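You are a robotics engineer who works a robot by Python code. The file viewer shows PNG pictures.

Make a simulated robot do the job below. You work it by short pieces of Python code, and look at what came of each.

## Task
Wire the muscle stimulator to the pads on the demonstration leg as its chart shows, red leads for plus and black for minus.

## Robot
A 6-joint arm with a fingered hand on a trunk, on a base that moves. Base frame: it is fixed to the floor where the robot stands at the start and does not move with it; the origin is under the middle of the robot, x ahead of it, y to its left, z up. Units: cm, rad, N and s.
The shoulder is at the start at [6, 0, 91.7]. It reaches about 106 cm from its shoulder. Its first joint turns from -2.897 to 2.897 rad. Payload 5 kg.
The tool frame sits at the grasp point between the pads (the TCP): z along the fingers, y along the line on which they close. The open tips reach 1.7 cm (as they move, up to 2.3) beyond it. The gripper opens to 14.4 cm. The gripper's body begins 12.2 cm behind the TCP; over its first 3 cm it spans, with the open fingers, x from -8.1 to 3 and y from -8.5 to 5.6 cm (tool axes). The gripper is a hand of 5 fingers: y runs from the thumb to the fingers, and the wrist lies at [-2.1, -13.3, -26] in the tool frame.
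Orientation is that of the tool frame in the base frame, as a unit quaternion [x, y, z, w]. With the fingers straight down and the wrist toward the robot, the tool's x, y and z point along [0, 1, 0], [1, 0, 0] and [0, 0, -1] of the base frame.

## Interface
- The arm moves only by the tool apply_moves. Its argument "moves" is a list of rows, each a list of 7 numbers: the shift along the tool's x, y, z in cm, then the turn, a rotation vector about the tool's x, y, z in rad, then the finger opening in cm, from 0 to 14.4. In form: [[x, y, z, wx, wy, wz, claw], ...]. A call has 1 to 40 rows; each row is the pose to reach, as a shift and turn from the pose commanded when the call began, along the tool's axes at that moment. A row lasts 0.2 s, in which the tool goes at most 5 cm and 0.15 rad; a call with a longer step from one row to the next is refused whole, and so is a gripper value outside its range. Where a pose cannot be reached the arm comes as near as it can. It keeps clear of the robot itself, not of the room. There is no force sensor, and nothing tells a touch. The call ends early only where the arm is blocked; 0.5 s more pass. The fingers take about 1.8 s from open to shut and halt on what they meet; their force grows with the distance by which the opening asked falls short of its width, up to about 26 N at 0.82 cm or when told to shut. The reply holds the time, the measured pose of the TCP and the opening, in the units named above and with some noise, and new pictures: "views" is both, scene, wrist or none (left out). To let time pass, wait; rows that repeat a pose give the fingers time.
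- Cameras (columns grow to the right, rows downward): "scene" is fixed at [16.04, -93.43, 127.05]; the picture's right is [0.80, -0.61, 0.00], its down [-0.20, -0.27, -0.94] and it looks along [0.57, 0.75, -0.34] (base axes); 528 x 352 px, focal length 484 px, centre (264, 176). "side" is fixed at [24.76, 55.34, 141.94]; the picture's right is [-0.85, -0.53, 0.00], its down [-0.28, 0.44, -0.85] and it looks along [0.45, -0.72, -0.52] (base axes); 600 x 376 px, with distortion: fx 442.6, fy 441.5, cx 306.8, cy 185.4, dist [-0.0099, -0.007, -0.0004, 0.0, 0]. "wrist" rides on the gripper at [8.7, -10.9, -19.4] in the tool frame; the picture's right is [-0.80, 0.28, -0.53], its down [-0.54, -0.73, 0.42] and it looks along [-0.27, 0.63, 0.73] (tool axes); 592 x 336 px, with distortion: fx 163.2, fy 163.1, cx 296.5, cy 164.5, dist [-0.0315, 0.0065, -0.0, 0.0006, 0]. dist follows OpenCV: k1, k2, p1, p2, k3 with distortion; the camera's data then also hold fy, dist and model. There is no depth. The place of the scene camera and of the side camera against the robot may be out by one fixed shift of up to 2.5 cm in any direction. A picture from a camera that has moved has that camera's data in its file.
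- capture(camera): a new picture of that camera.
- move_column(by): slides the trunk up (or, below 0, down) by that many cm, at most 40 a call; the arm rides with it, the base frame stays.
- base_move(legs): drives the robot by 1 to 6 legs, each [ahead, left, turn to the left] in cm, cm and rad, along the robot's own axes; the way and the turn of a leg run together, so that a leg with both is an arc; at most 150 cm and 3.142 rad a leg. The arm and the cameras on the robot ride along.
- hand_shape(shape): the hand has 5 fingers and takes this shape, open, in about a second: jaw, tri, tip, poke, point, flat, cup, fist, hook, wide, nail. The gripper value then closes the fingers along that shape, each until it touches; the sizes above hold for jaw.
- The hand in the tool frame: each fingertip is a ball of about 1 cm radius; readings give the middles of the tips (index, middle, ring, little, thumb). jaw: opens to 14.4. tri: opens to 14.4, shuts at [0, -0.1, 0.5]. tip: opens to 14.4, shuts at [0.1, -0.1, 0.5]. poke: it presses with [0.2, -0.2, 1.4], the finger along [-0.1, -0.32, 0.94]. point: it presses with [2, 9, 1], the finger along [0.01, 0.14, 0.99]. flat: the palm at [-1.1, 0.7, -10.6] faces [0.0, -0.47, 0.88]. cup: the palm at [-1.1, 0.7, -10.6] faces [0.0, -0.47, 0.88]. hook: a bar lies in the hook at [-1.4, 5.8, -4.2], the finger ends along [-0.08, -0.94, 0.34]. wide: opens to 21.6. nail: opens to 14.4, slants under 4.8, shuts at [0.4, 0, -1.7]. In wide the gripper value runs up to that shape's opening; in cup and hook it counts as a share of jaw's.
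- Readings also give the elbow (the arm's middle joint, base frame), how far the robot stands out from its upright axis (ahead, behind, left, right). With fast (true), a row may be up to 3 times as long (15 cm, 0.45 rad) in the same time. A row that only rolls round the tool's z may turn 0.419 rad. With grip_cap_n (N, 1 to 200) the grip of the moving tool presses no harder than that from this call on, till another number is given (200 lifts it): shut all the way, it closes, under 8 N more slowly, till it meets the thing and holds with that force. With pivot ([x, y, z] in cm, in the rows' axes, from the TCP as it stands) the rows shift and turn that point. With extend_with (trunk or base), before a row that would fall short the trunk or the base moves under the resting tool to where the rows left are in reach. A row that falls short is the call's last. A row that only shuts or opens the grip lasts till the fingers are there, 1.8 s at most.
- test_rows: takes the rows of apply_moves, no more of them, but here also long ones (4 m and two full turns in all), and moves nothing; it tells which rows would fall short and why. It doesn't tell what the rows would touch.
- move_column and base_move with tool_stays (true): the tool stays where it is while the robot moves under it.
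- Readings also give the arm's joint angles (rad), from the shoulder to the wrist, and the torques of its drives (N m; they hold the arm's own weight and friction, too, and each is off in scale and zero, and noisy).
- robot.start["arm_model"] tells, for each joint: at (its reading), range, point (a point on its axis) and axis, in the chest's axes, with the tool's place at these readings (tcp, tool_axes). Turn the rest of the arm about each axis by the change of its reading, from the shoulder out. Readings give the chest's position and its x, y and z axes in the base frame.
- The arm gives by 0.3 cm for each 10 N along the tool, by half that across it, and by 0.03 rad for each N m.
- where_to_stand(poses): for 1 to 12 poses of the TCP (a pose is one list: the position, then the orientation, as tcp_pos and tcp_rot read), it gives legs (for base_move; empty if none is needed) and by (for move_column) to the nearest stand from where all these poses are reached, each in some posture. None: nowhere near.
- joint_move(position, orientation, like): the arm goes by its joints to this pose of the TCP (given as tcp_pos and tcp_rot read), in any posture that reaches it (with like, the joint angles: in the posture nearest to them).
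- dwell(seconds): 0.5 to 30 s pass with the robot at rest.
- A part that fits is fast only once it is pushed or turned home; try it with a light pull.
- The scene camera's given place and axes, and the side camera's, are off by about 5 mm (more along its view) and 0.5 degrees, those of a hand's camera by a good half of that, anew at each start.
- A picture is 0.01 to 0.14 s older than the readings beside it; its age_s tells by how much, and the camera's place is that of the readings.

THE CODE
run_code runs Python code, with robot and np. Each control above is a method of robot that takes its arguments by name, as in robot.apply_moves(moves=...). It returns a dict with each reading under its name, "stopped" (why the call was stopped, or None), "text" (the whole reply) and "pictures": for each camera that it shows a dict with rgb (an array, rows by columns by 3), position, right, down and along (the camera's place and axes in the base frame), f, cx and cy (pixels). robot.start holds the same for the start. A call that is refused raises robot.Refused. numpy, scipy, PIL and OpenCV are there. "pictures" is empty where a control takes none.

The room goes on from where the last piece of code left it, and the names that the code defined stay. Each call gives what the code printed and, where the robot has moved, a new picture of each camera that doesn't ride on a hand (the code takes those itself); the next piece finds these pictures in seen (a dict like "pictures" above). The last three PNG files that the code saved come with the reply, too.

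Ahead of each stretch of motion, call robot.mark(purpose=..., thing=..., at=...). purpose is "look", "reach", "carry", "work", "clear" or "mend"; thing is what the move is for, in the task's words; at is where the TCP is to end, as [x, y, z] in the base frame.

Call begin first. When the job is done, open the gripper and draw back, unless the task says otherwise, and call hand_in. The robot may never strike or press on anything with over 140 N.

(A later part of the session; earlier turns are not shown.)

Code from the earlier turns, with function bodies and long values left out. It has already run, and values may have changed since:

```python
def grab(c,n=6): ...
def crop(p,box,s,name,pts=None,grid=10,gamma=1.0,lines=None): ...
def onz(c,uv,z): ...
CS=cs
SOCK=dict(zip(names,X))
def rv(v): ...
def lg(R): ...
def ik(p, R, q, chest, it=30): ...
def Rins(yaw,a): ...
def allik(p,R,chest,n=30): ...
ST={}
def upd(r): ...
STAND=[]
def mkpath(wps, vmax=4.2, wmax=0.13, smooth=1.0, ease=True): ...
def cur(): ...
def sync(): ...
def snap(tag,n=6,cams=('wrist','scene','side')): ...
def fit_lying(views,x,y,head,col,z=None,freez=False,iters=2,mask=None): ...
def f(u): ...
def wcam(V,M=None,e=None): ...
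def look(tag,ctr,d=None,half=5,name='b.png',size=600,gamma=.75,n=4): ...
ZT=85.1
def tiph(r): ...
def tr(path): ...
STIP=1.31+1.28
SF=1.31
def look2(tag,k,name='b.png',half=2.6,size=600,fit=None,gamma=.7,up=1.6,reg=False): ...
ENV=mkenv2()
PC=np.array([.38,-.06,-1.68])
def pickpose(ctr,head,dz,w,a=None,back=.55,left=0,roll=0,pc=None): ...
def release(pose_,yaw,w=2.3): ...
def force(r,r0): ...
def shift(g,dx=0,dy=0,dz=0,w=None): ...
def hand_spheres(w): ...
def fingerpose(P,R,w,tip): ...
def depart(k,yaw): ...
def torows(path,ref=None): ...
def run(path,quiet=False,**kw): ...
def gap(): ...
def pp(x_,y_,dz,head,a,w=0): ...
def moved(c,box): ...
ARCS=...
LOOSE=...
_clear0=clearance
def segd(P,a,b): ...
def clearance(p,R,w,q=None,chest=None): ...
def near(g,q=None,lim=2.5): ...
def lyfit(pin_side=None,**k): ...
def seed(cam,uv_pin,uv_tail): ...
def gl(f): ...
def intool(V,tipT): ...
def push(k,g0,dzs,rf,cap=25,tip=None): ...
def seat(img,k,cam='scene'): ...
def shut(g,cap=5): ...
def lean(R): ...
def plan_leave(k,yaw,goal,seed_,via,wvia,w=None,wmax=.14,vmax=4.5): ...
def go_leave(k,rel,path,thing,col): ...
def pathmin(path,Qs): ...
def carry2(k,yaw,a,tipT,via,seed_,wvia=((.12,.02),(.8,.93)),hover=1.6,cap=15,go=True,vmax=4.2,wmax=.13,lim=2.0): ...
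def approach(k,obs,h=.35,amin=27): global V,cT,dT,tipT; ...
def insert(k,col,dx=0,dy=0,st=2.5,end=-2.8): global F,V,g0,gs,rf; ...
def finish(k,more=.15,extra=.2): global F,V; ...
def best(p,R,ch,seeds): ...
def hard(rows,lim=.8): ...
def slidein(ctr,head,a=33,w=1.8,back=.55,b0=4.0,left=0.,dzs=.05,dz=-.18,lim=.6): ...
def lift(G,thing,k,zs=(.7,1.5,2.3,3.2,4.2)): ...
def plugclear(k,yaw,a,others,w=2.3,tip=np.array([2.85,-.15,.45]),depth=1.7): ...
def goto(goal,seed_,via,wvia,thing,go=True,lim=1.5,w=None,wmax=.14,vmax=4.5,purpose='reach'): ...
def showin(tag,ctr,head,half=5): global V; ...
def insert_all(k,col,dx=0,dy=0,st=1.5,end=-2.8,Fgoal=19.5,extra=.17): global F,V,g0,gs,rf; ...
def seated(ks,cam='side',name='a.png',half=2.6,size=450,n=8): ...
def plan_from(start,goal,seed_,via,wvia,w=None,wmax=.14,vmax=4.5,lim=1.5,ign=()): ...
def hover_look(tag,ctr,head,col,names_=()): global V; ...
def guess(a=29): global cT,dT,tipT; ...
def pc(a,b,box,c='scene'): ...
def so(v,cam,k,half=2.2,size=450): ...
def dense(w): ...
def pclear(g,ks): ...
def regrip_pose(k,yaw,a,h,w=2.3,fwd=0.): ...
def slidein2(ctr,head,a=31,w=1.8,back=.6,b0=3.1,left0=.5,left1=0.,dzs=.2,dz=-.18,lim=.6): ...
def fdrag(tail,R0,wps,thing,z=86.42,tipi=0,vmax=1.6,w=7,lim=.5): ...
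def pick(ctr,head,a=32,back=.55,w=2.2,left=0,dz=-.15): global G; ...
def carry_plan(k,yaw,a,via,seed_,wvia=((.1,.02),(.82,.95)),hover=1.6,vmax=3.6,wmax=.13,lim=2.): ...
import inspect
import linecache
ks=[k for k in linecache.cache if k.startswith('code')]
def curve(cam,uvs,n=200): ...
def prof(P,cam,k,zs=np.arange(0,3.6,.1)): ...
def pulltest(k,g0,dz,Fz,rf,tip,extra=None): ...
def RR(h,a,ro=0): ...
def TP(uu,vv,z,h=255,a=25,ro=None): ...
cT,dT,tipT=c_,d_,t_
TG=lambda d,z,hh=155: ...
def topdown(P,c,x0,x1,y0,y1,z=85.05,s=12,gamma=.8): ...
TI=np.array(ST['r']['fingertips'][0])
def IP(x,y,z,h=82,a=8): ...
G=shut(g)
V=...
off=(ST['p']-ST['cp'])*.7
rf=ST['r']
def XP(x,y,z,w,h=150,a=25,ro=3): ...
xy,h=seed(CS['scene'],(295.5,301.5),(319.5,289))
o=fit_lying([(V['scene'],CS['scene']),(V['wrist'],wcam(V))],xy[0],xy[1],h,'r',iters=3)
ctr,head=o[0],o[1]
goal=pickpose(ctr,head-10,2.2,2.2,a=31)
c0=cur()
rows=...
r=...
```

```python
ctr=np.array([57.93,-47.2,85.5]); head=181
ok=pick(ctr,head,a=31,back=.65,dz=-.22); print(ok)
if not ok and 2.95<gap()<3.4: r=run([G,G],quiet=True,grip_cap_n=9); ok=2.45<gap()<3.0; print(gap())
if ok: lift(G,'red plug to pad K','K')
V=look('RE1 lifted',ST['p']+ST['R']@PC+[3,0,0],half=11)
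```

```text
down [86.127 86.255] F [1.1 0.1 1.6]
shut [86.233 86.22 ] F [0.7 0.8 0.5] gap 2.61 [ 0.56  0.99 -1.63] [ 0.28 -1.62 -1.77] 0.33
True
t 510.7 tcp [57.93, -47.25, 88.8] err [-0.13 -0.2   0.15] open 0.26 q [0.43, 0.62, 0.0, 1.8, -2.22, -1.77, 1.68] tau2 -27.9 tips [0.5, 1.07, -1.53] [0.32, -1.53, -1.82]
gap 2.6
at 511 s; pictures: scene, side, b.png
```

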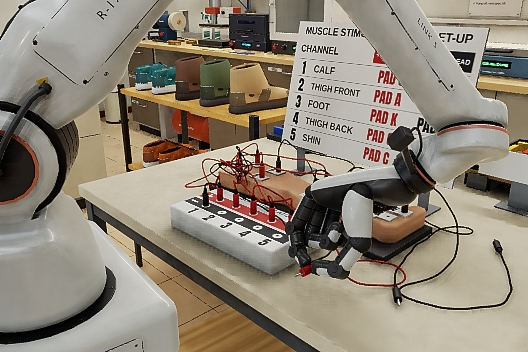

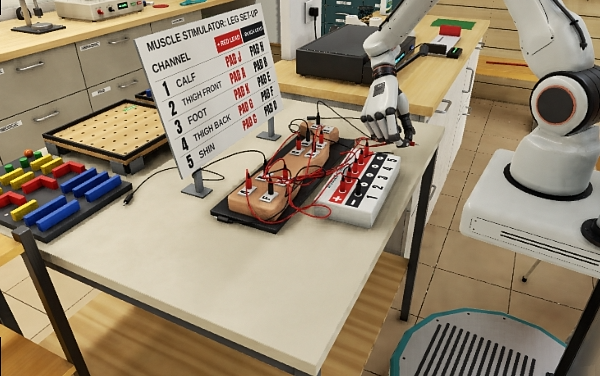

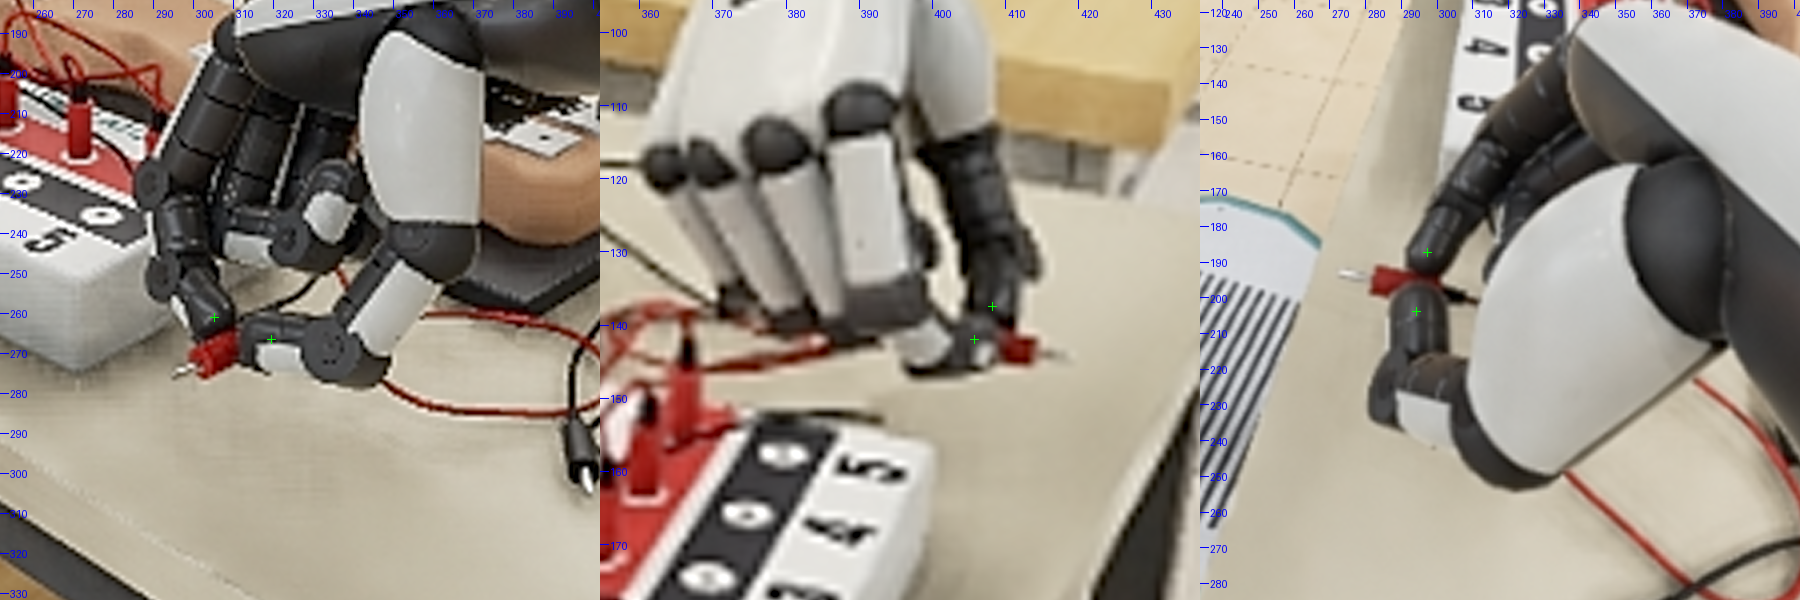

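```python
LOOSE.pop('RE1'); guess(25); sv={k:ARCS.pop(k) for k in ('B1','H','E','R3')}
path=carry_plan('K',33,27,[(.2,(60,-47.5,96)),(.5,(69,-47,100.5)),(.82,(79,-44,98))],[0.56,0.68,0,1.86,-1.46,-1.66,-0.18],wvia=((.1,.02),(.85,.97)),lim=1.5)
ARCS.update(sv)
if path:
    r=run(path,grip_cap_n=15); print(gap())
    V=look2('K hover','K',fit=(cT,dT),up=1.9,half=3,reg=True)
```

```text
rows 16 margin [2.29 1.42 0.68 0.66 1.09 1.35] q6 [-1.77 -1.73] qend [ 0.55  0.64  0.    1.82 -1.47 -1.73 -0.08]
  near: {'leg': (3.76, 0, 15), 'toe': (3.83, 0, 15), 'plugE': (2.55, 6, 15)}
at depth {'leg': (0.6, 0), 'toe': (0.7, 6), 'plugE': (1.9, 6)}
every row is in reach
t 514.3 tcp [80.74, -42.67, 94.92] err [-0.13 -0.08  0.15] open 0.17 q [0.56, 0.63, 0.0, 1.82, -1.47, -1.74, -0.08] tau2 -29.8 tips [0.53, 0.99, -1.52] [0.29, -1.54, -1.73]
2.5300000000000002
e [-0.026 -0.027 -0.059 -0.001 -0.001 -0.002] {'B2': [-0.0, 0.2], 'B3': [-0.1, 0.1], 'B4': [0.1, -0.2], 'B5': [-0.1, -0.1]}
tip - socket by last fit [-0.146 -0.115  1.69 ]
at 514 s; pictures: scene, side, b.png
```

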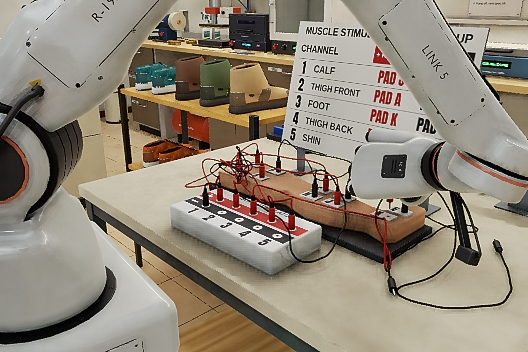

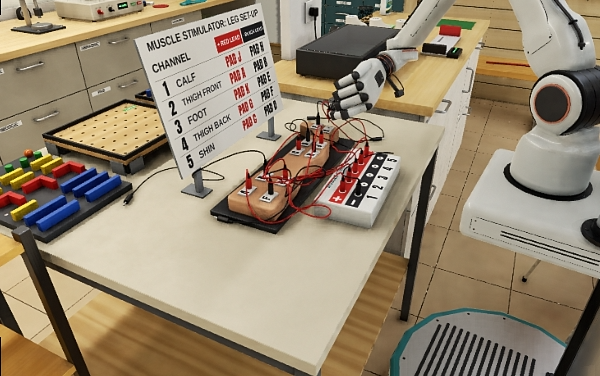

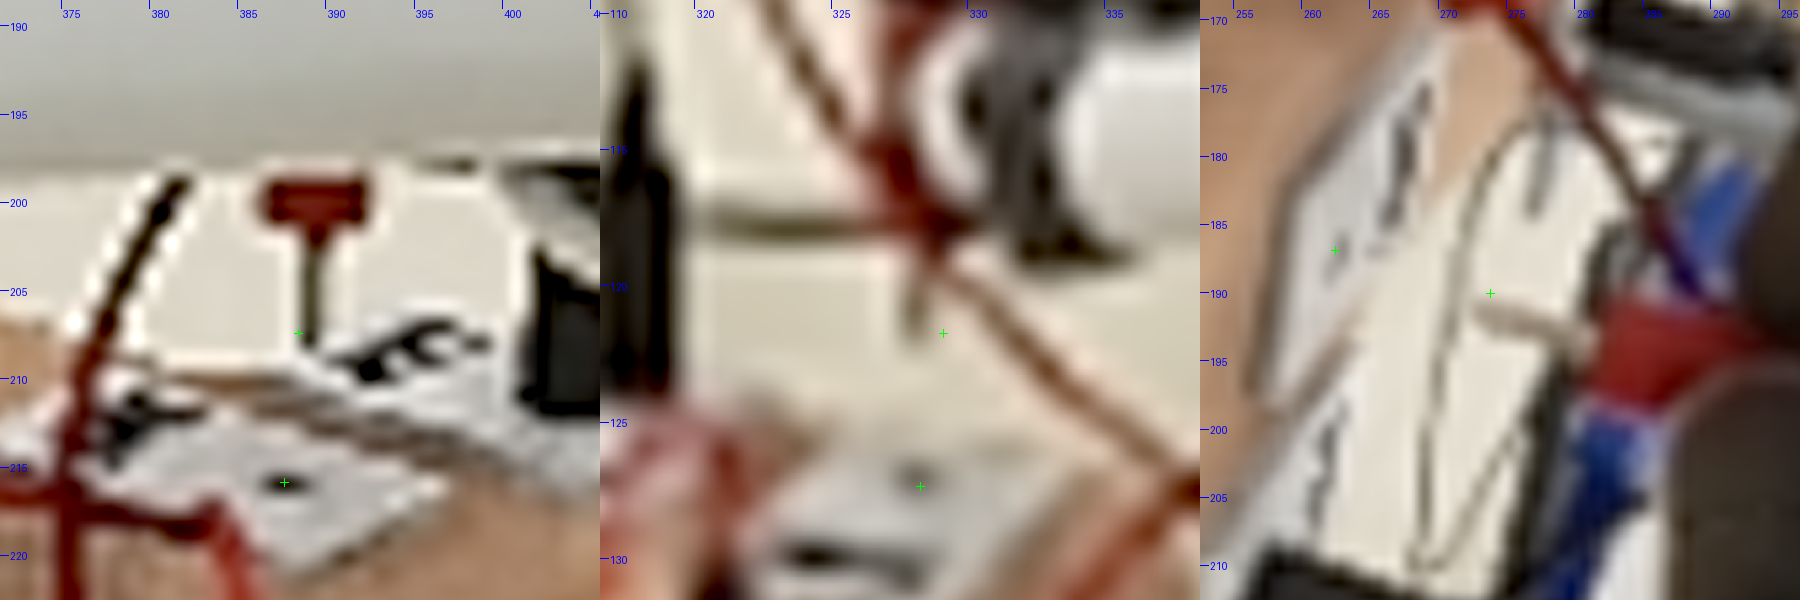

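```python
obs=[('scene',STIP,(389.0,208.4),.3),('scene',SF,(389.4,201.2),.3),('side',STIP,(328.0,122.2),.35),('side',SF,(328.3,117.8),.6),('wrist',STIP,(272.4,191.2),.5),('wrist',SF,(281.3,194.0),.5)]
approach('K',obs,amin=22)
```

```text
centre [ 0.664 -0.214 -0.542] a 25.6 side -0.6 tip tool [ 2.999 -0.24   0.579] res [ 0.5 -0.1  0.1 -1.2  0.6  0.   0.6  0.3 -0.1  0.4 -0.4 -0.4 -0.7 -0.4] 
  world tip [ 80.151 -43.367  91.925] dir [-0.009 -0.024 -1.   ]
hand lean 25.8, roll 0.9
{'leg': (0.9, 0), 'toe': (1.0, 6), 'plugE': (2.0, 6)}
t 515.3 tcp [80.65, -42.74, 93.76] err [-0.09 -0.14  0.11] open 0.17 q [0.56, 0.66, 0.0, 1.82, -1.46, -1.74, -0.11] tau2 -29.4 tips [0.53, 0.99, -1.52] [0.29, -1.54, -1.73]
e [ 0.022 -0.004 -0.057 -0.    -0.002 -0.001] {'B2': [0.1, 0.1], 'B3': [-0.1, -0.1], 'B4': [-0.1, 0.0]}
tip - socket by last fit [ 0.089 -0.055  0.316]
at 515 s; pictures: scene, side, b.png
```

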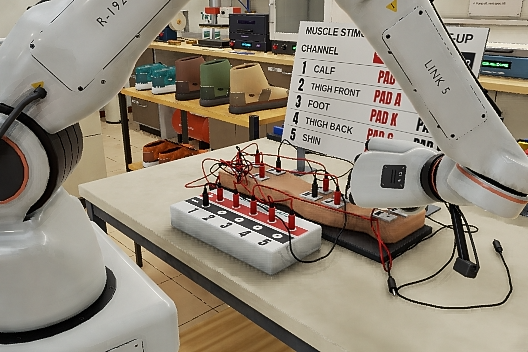

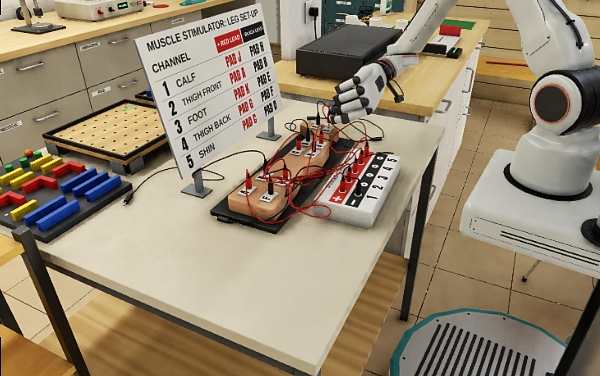

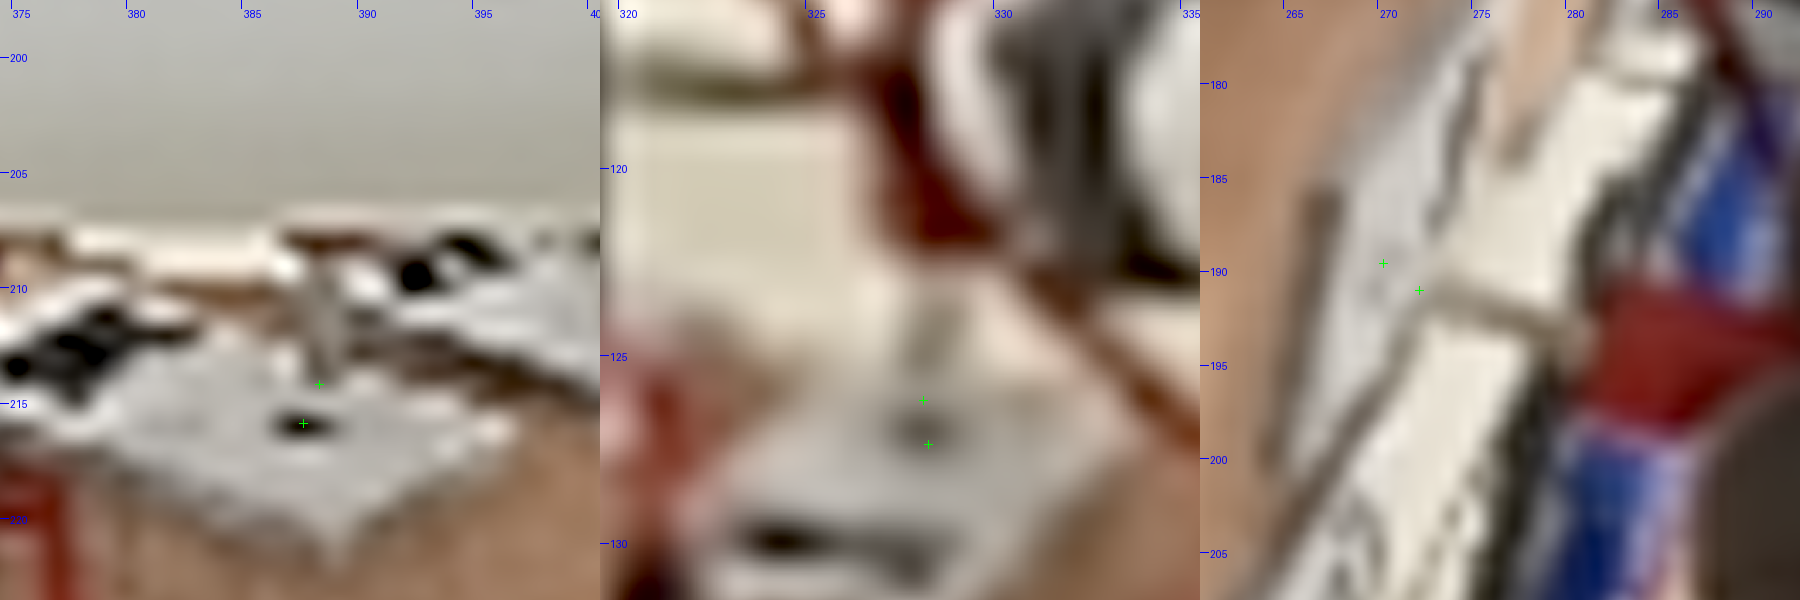

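```python
print(insert_all('K','red',dx=-.06,dy=.06,st=0,end=-2.5,Fgoal=18))
```

```text
lean of plug 0.3 deg
first F [ 1.6 -0.3  1.6] [ 0.01  0.08 -0.59]
dz -2.50 F [ 3.2  0.1 12.2] tip-sock [ 0.06  0.   -1.67] tiph-sock [1.48 2.07] gap 2.41
dz -2.82 F [ 2.  -0.3 19.5] tip-sock [ 0.02  0.06 -1.87] tiph-sock [1.28 1.89] gap 2.42
pull F [ 3.5 -2.7 -4. ] tip-sock [ 0.1   0.09 -1.71] gap 2.32
True
at 519 s; pictures: scene, side, b.png
```

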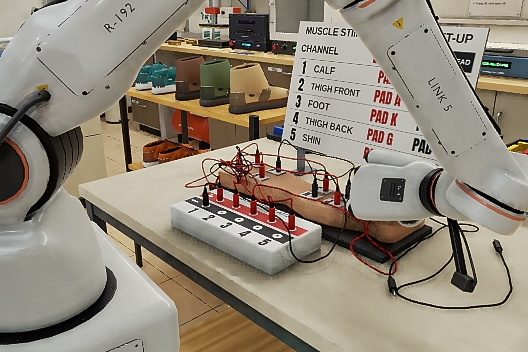

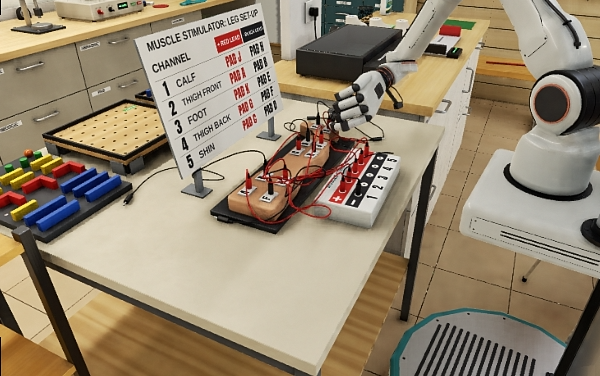

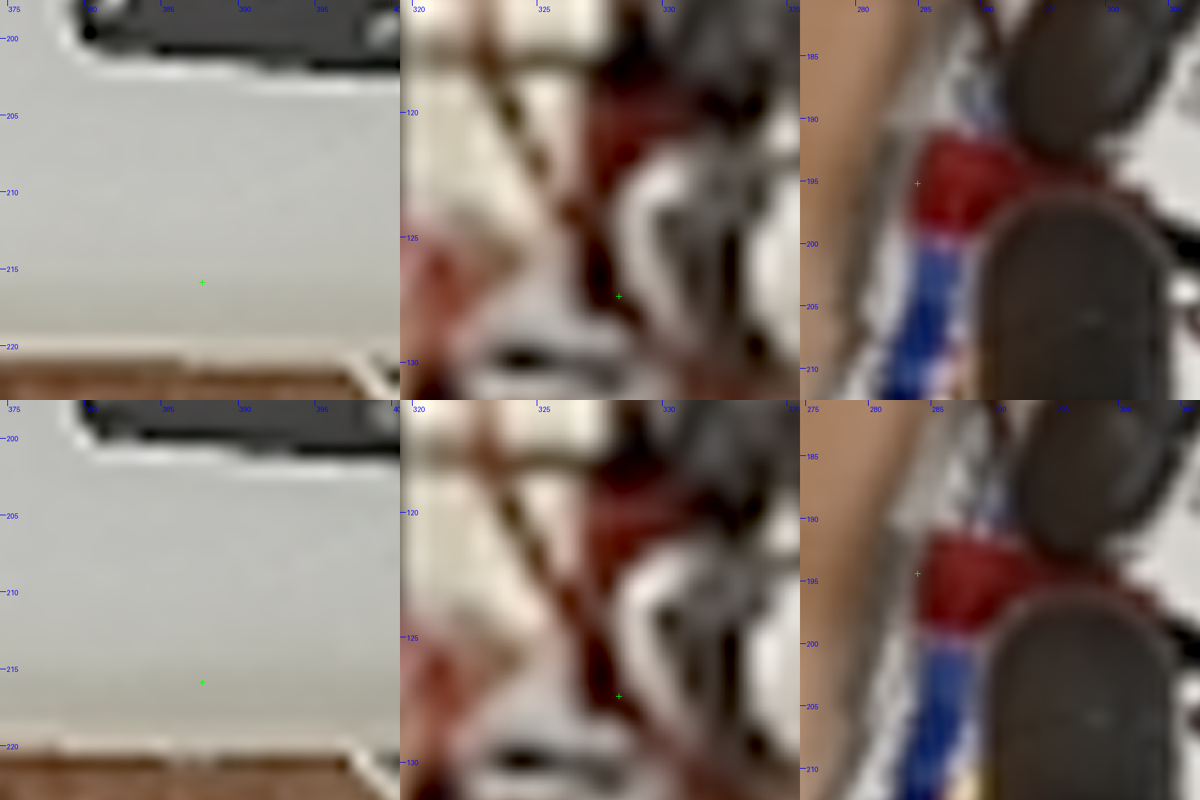

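```python
STAND.append('K')
S=grab('side',12); C_=grab('scene',10)
topdown(S,CS['side'],55,115,-22,28,s=19).save('a.png')
crop(S,(110,135,330,250),7,'b.png',gamma=.8,grid=10)
for k,oth in (('B2',['B1','R1','R2','R3','R4','R5']),('B3',['B2','R2','R3','R4','R5']),('B4',['B3','R3','R4','R5']),('B5',['B4','R4','R5'])):
    print(k,[(yaw,round(min(plugclear(k,yaw,27,oth).values()),1)) for yaw in (20,30,40,50,60,70,80,90)])
```

```text
B2 [(20, np.float64(0.9)), (30, np.float64(1.5)), (40, np.float64(1.1)), (50, np.float64(0.1)), (60, np.float64(-0.9)), (70, np.float64(-1.8)), (80, np.float64(-1.2)), (90, np.float64(-0.5))]
B3 [(20, np.float64(0.9)), (30, np.float64(1.4)), (40, np.float64(1.1)), (50, np.float64(0.1)), (60, np.float64(-0.9)), (70, np.float64(-1.8)), (80, np.float64(-1.2)), (90, np.float64(-0.5))]
B4 [(20, np.float64(0.9)), (30, np.float64(1.5)), (40, np.float64(1.1)), (50, np.float64(0.1)), (60, np.float64(-0.9)), (70, np.float64(-1.8)), (80, np.float64(-1.2)), (90, np.float64(-0.5))]
B5 [(20, np.float64(0.9)), (30, np.float64(1.4)), (40, np.float64(1.8)), (50, np.float64(1.9)), (60, np.float64(1.5)), (70, np.float64(1.1)), (80, np.float64(0.7)), (90, np.float64(0.2))]
at 519 s; pictures: a.png, b.png
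```

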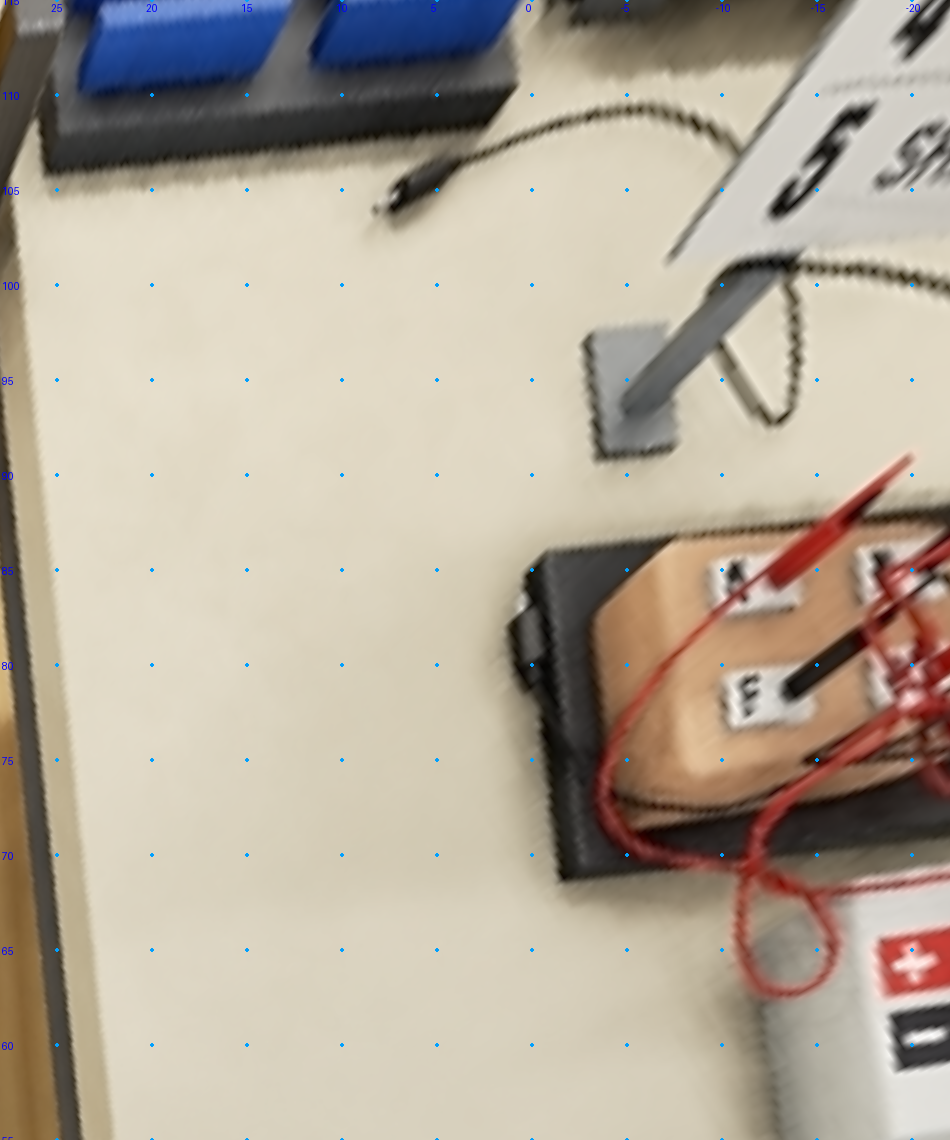

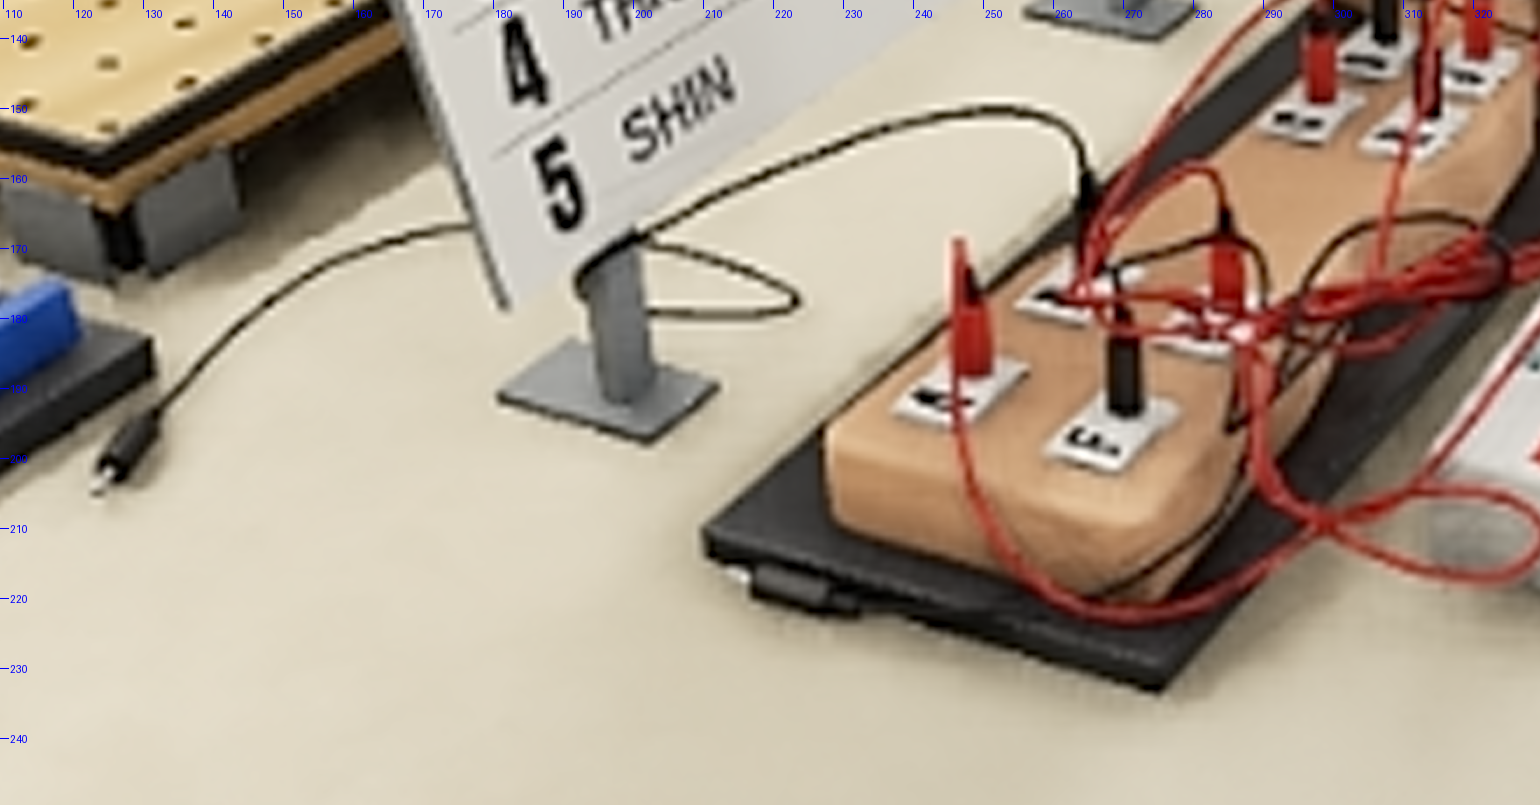

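```python
xy,h=seed(CS['side'],(123,204.5),(131.8,193)); o=fit_lying([(S,CS['side'])],xy[0],xy[1],h,'k',iters=3); print('KB2',o); LOOSE['KB2']=(o[0],o[1])
xy,h=seed(CS['side'],(212.5,216),(232,221.5)); print('KA2',xy,h); LOOSE['KA2']=(np.r_[xy,85.5],h)
print('board',[onz(CS['side'],np.array(x,float),ZT).round(1) for x in [(131.5,188),(110,202)]],'plate',[onz(CS['side'],np.array(x,float),ZT).round(1) for x in [(210.5,215),(275,233.5)]])
tp=np.array([2.85,-.15,.45])
poses={}
for k in ('B2','B3','B4','B5'): Ri=Rins(33,26); poses[k]=(SOCK[k]+[0,0,1.6]-Ri@tp,Ri,0)
for hh in (0,20,40): poses['KB2 idx %d'%hh]=fingerpose([106.3,4,86.2],RR(hh,20,3),7,TI)
poses['KB2 pick']=pickpose([74,14,85.5],160,-.15,2.2,a=31)
poses['KC2']=pickpose([93.3,-57,85.5],22,-.15,2.2,a=31)
poses['KE1']=pickpose([69,-54,85.5],220,-.15,2.2,a=31)
poses['KA2']=pickpose([82,10,85.5],30,-.15,2.2,a=31)
for cxy in ((15.5,-22),(14.6,-14),(13.7,-6)):
    ch=(np.array([*cxy,111.6]),0.); print(cxy)
    for k,g_ in poses.items():
        qs=allik(g_[0],g_[1],ch,8); print('  ',k,[np.round(q[[0,3,4,5,6]],2).tolist() for q in qs],{kk:round(v_[0],1) for kk,v_ in (clearance(*g_,qs[0],ch).items() if len(qs) else []) if kk in ENV and kk not in ('table','stim') and v_[0]<4})
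```

```text
KB2 (array([104.675,   6.282,  85.509]), np.float64(120.93794610404898), np.float64(0.22266083540601772))
KA2 [80.865  0.738] 8.80760798117239
board [array([108.6,   2.3,  84.9]), array([107.8,   9. ,  84.9])] plate [array([84.7,  0.5, 84.9]), array([68.8, -1.7, 84.9])]
(15.5, -22)
   B2 [[0.72, 2.4, 0.54, 1.67, 1.72], [0.72, 2.4, -1.59, -1.67, -0.41]] {}
   B3 [[0.8, 2.29, 0.44, 1.74, 1.71], [0.8, 2.29, -1.63, -1.74, -0.36]] {}
   B4 [[0.86, 2.17, -1.65, -1.82, -0.3], [0.86, 2.17, 0.35, 1.82, 1.7]] {}
   B5 [[0.91, 2.04, -1.66, -1.9, -0.23], [0.91, 2.04, 0.26, 1.9, 1.7]] {}
   KB2 idx 0 [] {}
   KB2 idx 20 [] {}
   KB2 idx 40 [[-0.45, 0.85, -0.96, 0.97, 1.58], [-0.45, 0.85, 2.7, -0.97, -1.04]] {'chart': np.float64(-0.9), 'postL': np.float64(2.7), 'blocks': np.float64(0.6), 'blue': np.float64(2.5)}
   KB2 pick [[-0.29, 1.32, 0.6, 1.29, -1.68], [-0.29, 1.32, -1.82, -1.29, 2.18]] {'chart': np.float64(3.8)}
   KC2 [[0.49, 1.55, 0.94, -0.1, -0.04], [0.49, 1.55, -2.25, 0.1, 3.05]] {}
   KE1 [[0.45, 0.6, -2.11, -2.72, 1.77], [0.45, 0.6, -1.31, 2.72, 2.58]] {'plate': np.float64(-0.4), 'leg': np.float64(-2.2), 'toe': np.float64(0.5)}
   KA2 [[-0.72, 1.77, 2.09, -0.9, 0.09], [-0.72, 1.77, -1.53, 0.9, 2.75]] {'plate': np.float64(1.2), 'leg': np.float64(3.0)}
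(14.6, -14)
   B2 [[0.85, 2.2, -1.65, -1.8, -0.32], [0.85, 2.21, 0.36, 1.8, 1.7]] {}
   B3 [[0.91, 2.08, 0.28, 1.88, 1.69], [0.91, 2.08, -1.67, -1.88, -0.25]] {}
   B4 [[0.95, 1.94, -1.66, -1.96, -0.18], [0.95, 1.94, 0.2, 1.96, 1.68]] {}
   B5 [[0.99, 1.8, 0.12, 2.05, 1.67], [0.99, 1.8, -1.64, -2.05, -0.09]] {}
   KB2 idx 0 [] {}
   KB2 idx 20 [[-0.4, 0.53, 2.83, -1.33, -0.77], [-0.4, 0.53, -1.06, 1.33, 1.62]] {'chart': np.float64(1.8), 'blocks': np.float64(0.6), 'blue': np.float64(2.5)}
   KB2 idx 40 [[-0.34, 1.01, 2.64, -0.83, -1.12], [-0.34, 1.01, -0.94, 0.83, 1.59]] {'chart': np.float64(-0.9), 'postL': np.float64(2.7), 'blocks': np.float64(0.6), 'blue': np.float64(2.5)}
   KB2 pick [[-0.16, 1.37, 0.53, 1.37, -1.79], [-0.16, 1.37, -1.84, -1.37, 2.13]] {'chart': np.float64(3.8)}
   KC2 [[0.6, 1.33, -2.99, -0.06, -2.49], [0.6, 1.33, 0.13, 0.06, 0.62]] {}
   KE1 [] {}
   KA2 [[-0.59, 1.92, 1.89, -0.79, 0.14], [-0.59, 1.92, -1.67, 0.79, 2.87]] {'plate': np.float64(1.2), 'leg': np.float64(3.0)}
(13.7, -6)
   B2 [[0.95, 1.98, -1.67, -1.94, -0.2], [0.95, 1.98, 0.21, 1.94, 1.68]] {}
   B3 [[0.99, 1.84, 0.13, 2.03, 1.67], [0.99, 1.84, -1.65, -2.03, -0.12]] {}
   B4 [[1.02, 1.68, 0.05, 2.13, 1.65], [1.02, 1.68, -1.62, -2.13, -0.02]] {}
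   B5 [[1.05, 1.51, -0.03, 2.25, 1.62], [1.05, 1.51, -1.56, -2.25, 0.09]] {}
   KB2 idx 0 [] {}
   KB2 idx 20 [[-0.3, 0.76, -1.03, 1.15, 1.67], [-0.3, 0.76, 2.74, -1.15, -0.84]] {'chart': np.float64(1.8), 'blocks': np.float64(0.6), 'blue': np.float64(2.5)}
   KB2 idx 40 [[-0.23, 1.1, 2.61, -0.71, -1.23], [-0.23, 1.1, -0.9, 0.71, 1.54]] {'chart': np.float64(-0.9), 'postL': np.float64(2.7), 'blocks': np.float64(0.6), 'blue': np.float64(2.5)}
   KB2 pick [[-0.04, 1.36, -1.86, -1.46, 2.1], [-0.04, 1.36, 0.44, 1.46, -1.88]] {'chart': np.float64(3.7)}
   KC2 [[0.68, 1.02, 0.28, 0.25, 0.32], [0.68, 1.02, -2.74, -0.25, -2.69]] {}
   KE1 [] {}
   KA2 [[-0.44, 2.03, -1.84, 0.7, 2.98], [-0.44, 2.03, 1.66, -0.7, 0.2]] {'plate': np.float64(1.2), 'leg': np.float64(3.0)}
at 519 s; pictures: none, as the robot has not moved
```

```python
import itertools
P0_=np.array([106.2,3.9,86.3]); resu=[]
ch=(np.array([13.9,-8,111.6]),0.)
for hh,a,ro,(w,fi) in itertools.product((0,20,40,60,80,100,120),(-35,-20,-5,10,25),(0,15,30),((7,0),(3,0),(0,0))):
    tip=hand_spheres(w)[0][fi]; g_=fingerpose(P0_,RR(hh,a,ro),w,tip)
    cl=_clear0(*g_,None,ch); m=min(v_[0] for k,v_ in cl.items() if k in ('chart','postL','blue','peg','rack','footL'))
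    if m<2.2 or cl['table'][0]<.2 or cl['blocks'][0]<.5: continue
    for s_ in ([-.3,1,0,1,-1.3,-.8,1.9],[-.3,1,0,1,-1,1,1.6],[-.3,1,0,1,-2.4,-.7,2.8]):
        q,e_=ik(g_[0],g_[1],np.array(s_),ch,40)
        if e_<.05:
            cl=_clear0(*g_,q,ch); m=min(v_[0] for k,v_ in cl.items() if k in ('chart','postL','blue','peg','rack','footL'))
            resu.append((round(m,1),round(cl['chart'][0],1),hh,a,ro,w,tuple(q[[3,4,5,6]].round(1))))
for x in sorted(set(resu),key=lambda x:-x[1])[:45]: print(x[:6],[float(t) for t in x[6]])
```

```text
(np.float64(2.3), np.float64(3.9), 100, -35, 0, 7) [1.1, -4.0, -0.8, 4.0]
(np.float64(2.3), np.float64(3.9), 100, -35, 0, 7) [1.1, -1.3, 0.8, 0.5]
at 519 s; pictures: none, as the robot has not moved
```

```python
resu=[]
for hh,a,ro,(w,fi) in itertools.product((0,15,30,45,60,80,100),(-30,-15,0,12,25),(3,15,30),((7,0),(2,0))):
    tip=hand_spheres(w)[0][fi]; g_=fingerpose(P0_,RR(hh,a,ro),w,tip)
    cl=_clear0(*g_,None,ch)
    if cl['chart'][0]<2 or cl['table'][0]<.0 or cl['blocks'][0]<.3 or cl['blue'][0]<1: continue
    for s_ in ([-.3,1,0,1,-1.3,-.8,1.9],[-.3,1,0,1,-1,1,1.6],[-.3,1,0,1,-2.4,-.7,2.8]):
        q,e_=ik(g_[0],g_[1],np.array(s_),ch,40)
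        if e_<.05 and abs(q[4])<2.8 and abs(q[6])<2.95:
            cl=_clear0(*g_,q,ch)
            resu.append((round(float(cl['chart'][0]),1),cl['chart'][1],round(float(cl['blue'][0]),1),hh,a,ro,w,tuple(q[[3,4,5,6]].round(1))))
for x in sorted(set(resu),key=lambda x:-x[0])[:60]: print(x[:7],[float(t) for t in x[7]])
```

```text
(6.2, 8, 1.8, 80, -30, 3, 7) [0.4, -1.1, 1.3, 0.2]
(3.9, 8, 1.8, 100, -30, 15, 7) [0.4, -0.9, 1.3, -0.3]
(3.1, 24, 2.2, 100, -30, 3, 7) [1.0, -1.0, 0.8, 0.3]
(2.9, 21, 1.7, 0, 25, 15, 7) [0.3, -1.0, 1.5, 1.7]
(2.4, 24, 2.0, 80, -15, 3, 7) [0.8, -0.9, 1.0, 0.4]
(2.2, 22, 2.2, 45, 0, 3, 7) [0.4, -1.0, 1.4, 0.9]
at 519 s; pictures: none, as the robot has not moved
```

```python
n=ST['neutral']; rel=[n]+release(n,33)
up=mkpath([rel[-1],shift(rel[-1],-3.2,-2,3.5),shift(rel[-1],-4,-1.5,13)],vmax=3.8)
print(hard(up,1.0))
robot.mark(purpose='clear',thing='red plug in pad K',at=up[-1][0].tolist())
r=run(rel+up); print(gap())
V=snap('K left',6); crop(V['scene'],(240,90,528,330),5,'a.png',gamma=.85,grid=20)
S=grab('side',8); crop(S,(330,200,600,376),4,'b.png',gamma=.9,grid=20)
```

```text
True
t 522.1 tcp [74.88, -45.35, 105.81] err [-0.12 -0.21  0.07] open 2.34 q [0.67, 0.37, 0.0, 1.92, -1.44, -1.96, 0.14] tau2 -24.2 tips [0.41, 2.21, -1.5] [0.27, -2.22, -1.87]
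4.43
at 522 s; pictures: scene, side, a.png, b.png
```

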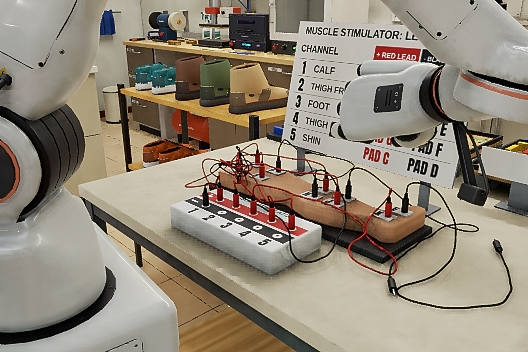

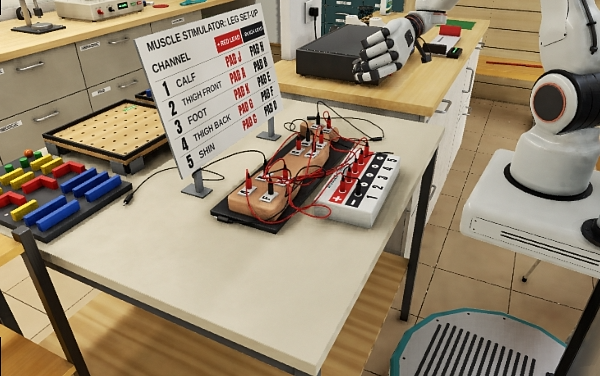

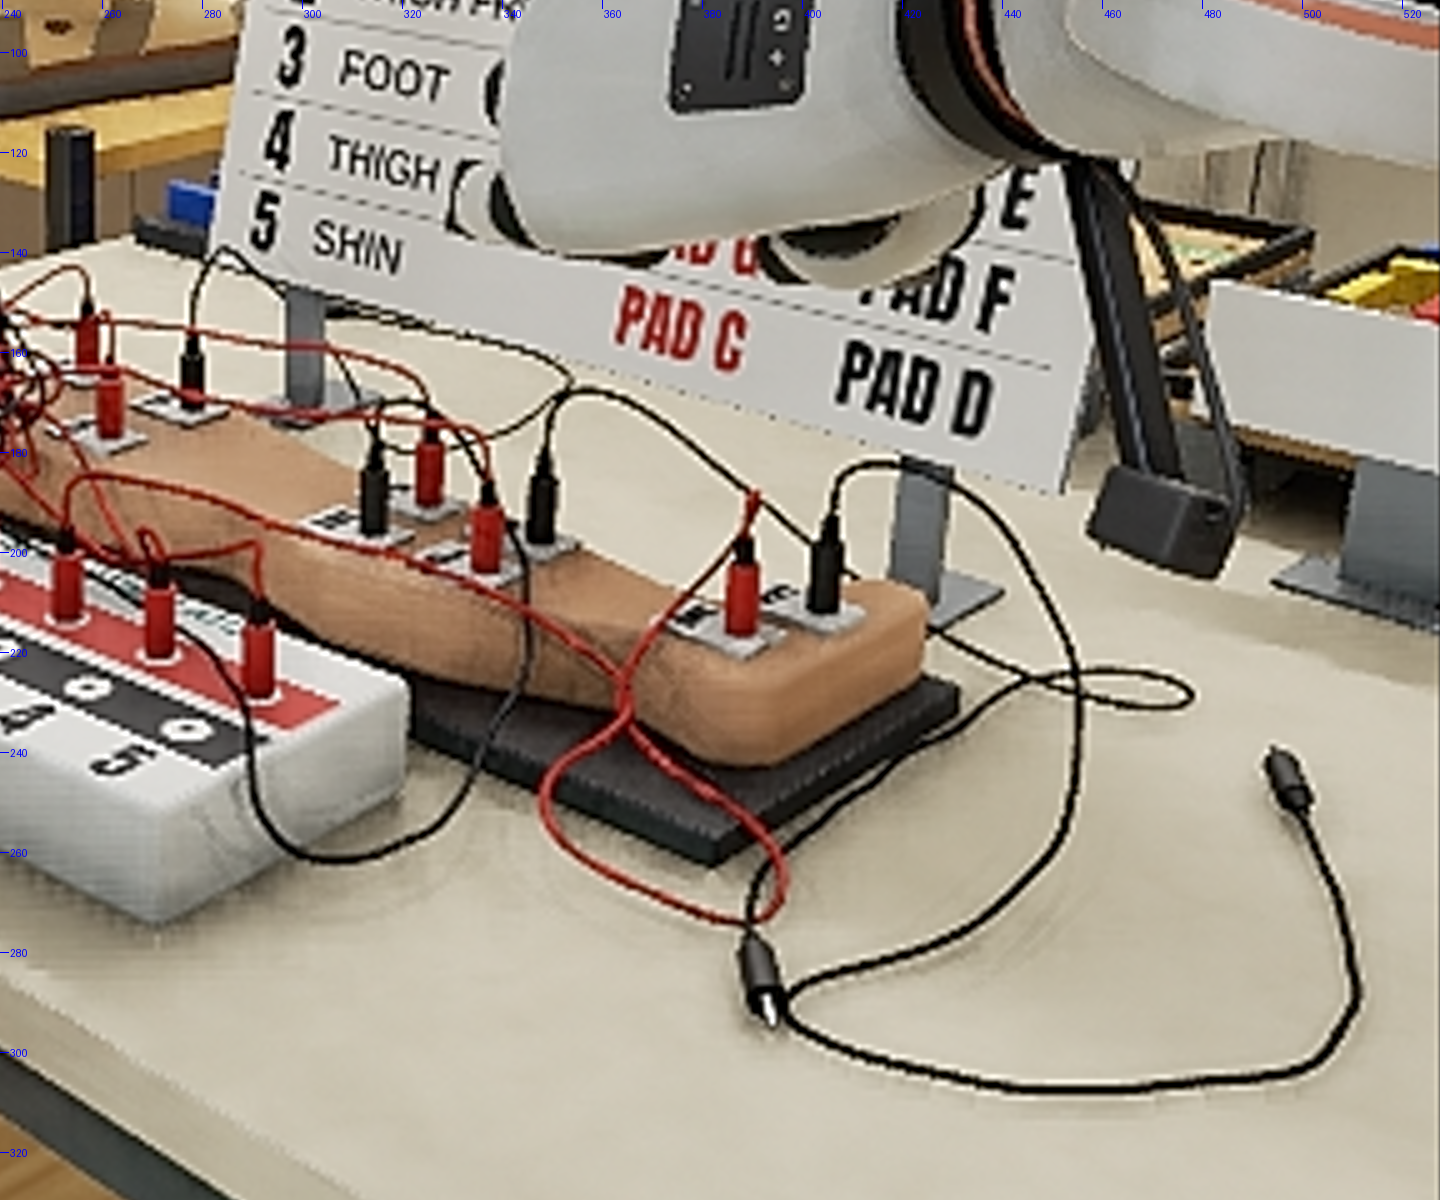

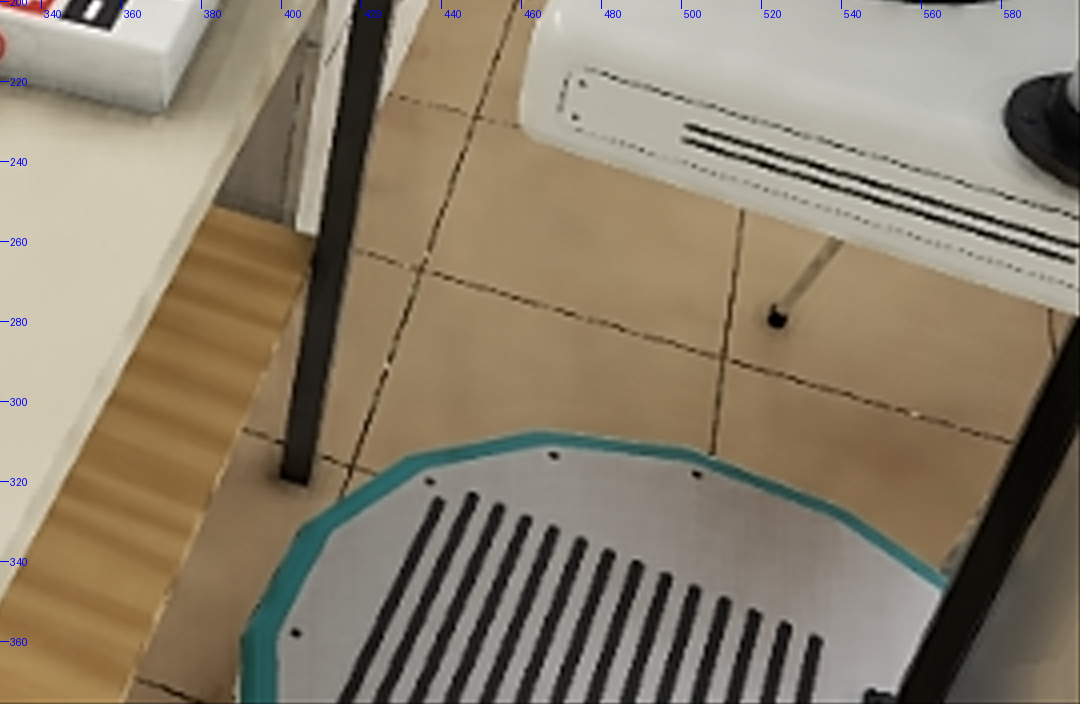

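```python
leg0=onz(CS['side'],np.array([403.5,320.]),0); print('leg foot',leg0)
for z in (15,20,25,30): print(z,'shelf',[onz(CS['side'],np.array(x,float),z).round(1).tolist() for x in [(408,262),(361,376)]],'rim',[round(float(np.linalg.norm(onz(CS['side'],np.array(x,float),z)[:2]-[18.09,-38.04])),1) for x in [(389.5,355),(405,330),(465,308),(540,327)]])
print('left leg',onz(CS['scene'],np.array([100,214.]),80))
```

```text
leg foot [ 57.348 -70.259   0.   ]
15 shelf [[64.1, -87.8, 15.0], [56.8, -27.8, 15.0]] rim [34.2, 36.7, 40.8, 42.3]
20 shelf [[62.5, -82.1, 20.0], [55.5, -24.4, 20.0]] rim [33.1, 34.2, 36.0, 36.9]
25 shelf [[61.0, -76.4, 25.0], [54.2, -21.1, 25.0]] rim [32.4, 32.0, 31.4, 31.5]
30 shelf [[59.4, -70.6, 30.0], [53.0, -17.7, 30.0]] rim [32.2, 30.4, 26.9, 26.1]
left leg [47.15  11.771 80.   ]
at 522 s; pictures: none, as the robot has not moved
```

```python
robot.mark(purpose='reach',thing='free black plug of pad B',at=(ST['p']+[-1.6,32,0]).tolist())
r=upd(robot.base_move(legs=[[-1.55,32,0]])); print(r['text'])
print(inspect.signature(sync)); 
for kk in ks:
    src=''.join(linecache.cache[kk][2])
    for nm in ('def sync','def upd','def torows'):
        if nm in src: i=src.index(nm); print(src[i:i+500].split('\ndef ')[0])
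```

```text
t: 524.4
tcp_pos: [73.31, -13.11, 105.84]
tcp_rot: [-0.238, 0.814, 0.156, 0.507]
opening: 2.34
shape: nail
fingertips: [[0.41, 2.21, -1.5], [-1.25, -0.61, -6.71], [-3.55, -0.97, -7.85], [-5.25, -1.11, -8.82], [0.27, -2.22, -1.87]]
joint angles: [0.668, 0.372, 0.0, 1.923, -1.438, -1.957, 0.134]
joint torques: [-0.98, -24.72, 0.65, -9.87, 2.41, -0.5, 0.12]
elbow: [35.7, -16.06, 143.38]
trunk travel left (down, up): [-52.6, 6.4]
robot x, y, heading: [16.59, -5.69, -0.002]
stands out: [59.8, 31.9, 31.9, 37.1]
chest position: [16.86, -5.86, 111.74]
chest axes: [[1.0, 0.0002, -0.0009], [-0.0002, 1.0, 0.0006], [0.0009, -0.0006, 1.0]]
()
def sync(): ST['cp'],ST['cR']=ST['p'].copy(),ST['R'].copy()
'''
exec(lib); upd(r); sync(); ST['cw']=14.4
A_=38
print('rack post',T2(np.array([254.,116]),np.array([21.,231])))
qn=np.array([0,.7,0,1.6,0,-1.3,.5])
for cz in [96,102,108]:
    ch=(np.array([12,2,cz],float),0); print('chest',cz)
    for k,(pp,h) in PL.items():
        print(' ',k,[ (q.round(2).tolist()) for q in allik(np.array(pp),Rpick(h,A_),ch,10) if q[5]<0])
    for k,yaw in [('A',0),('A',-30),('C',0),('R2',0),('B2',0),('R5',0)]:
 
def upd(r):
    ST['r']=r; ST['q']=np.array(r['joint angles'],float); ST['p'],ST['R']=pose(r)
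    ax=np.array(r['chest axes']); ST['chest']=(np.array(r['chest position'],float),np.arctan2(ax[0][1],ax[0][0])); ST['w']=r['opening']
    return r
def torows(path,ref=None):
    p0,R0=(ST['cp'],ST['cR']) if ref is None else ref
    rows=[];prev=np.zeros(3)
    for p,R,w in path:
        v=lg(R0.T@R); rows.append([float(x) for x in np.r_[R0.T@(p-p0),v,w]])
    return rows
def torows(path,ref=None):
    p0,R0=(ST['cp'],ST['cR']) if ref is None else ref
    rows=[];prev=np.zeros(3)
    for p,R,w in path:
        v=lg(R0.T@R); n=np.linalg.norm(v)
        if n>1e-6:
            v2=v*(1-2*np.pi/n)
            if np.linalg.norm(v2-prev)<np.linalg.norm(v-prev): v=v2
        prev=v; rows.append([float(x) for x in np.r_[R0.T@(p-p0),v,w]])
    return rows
at 524 s; pictures: scene, side
```

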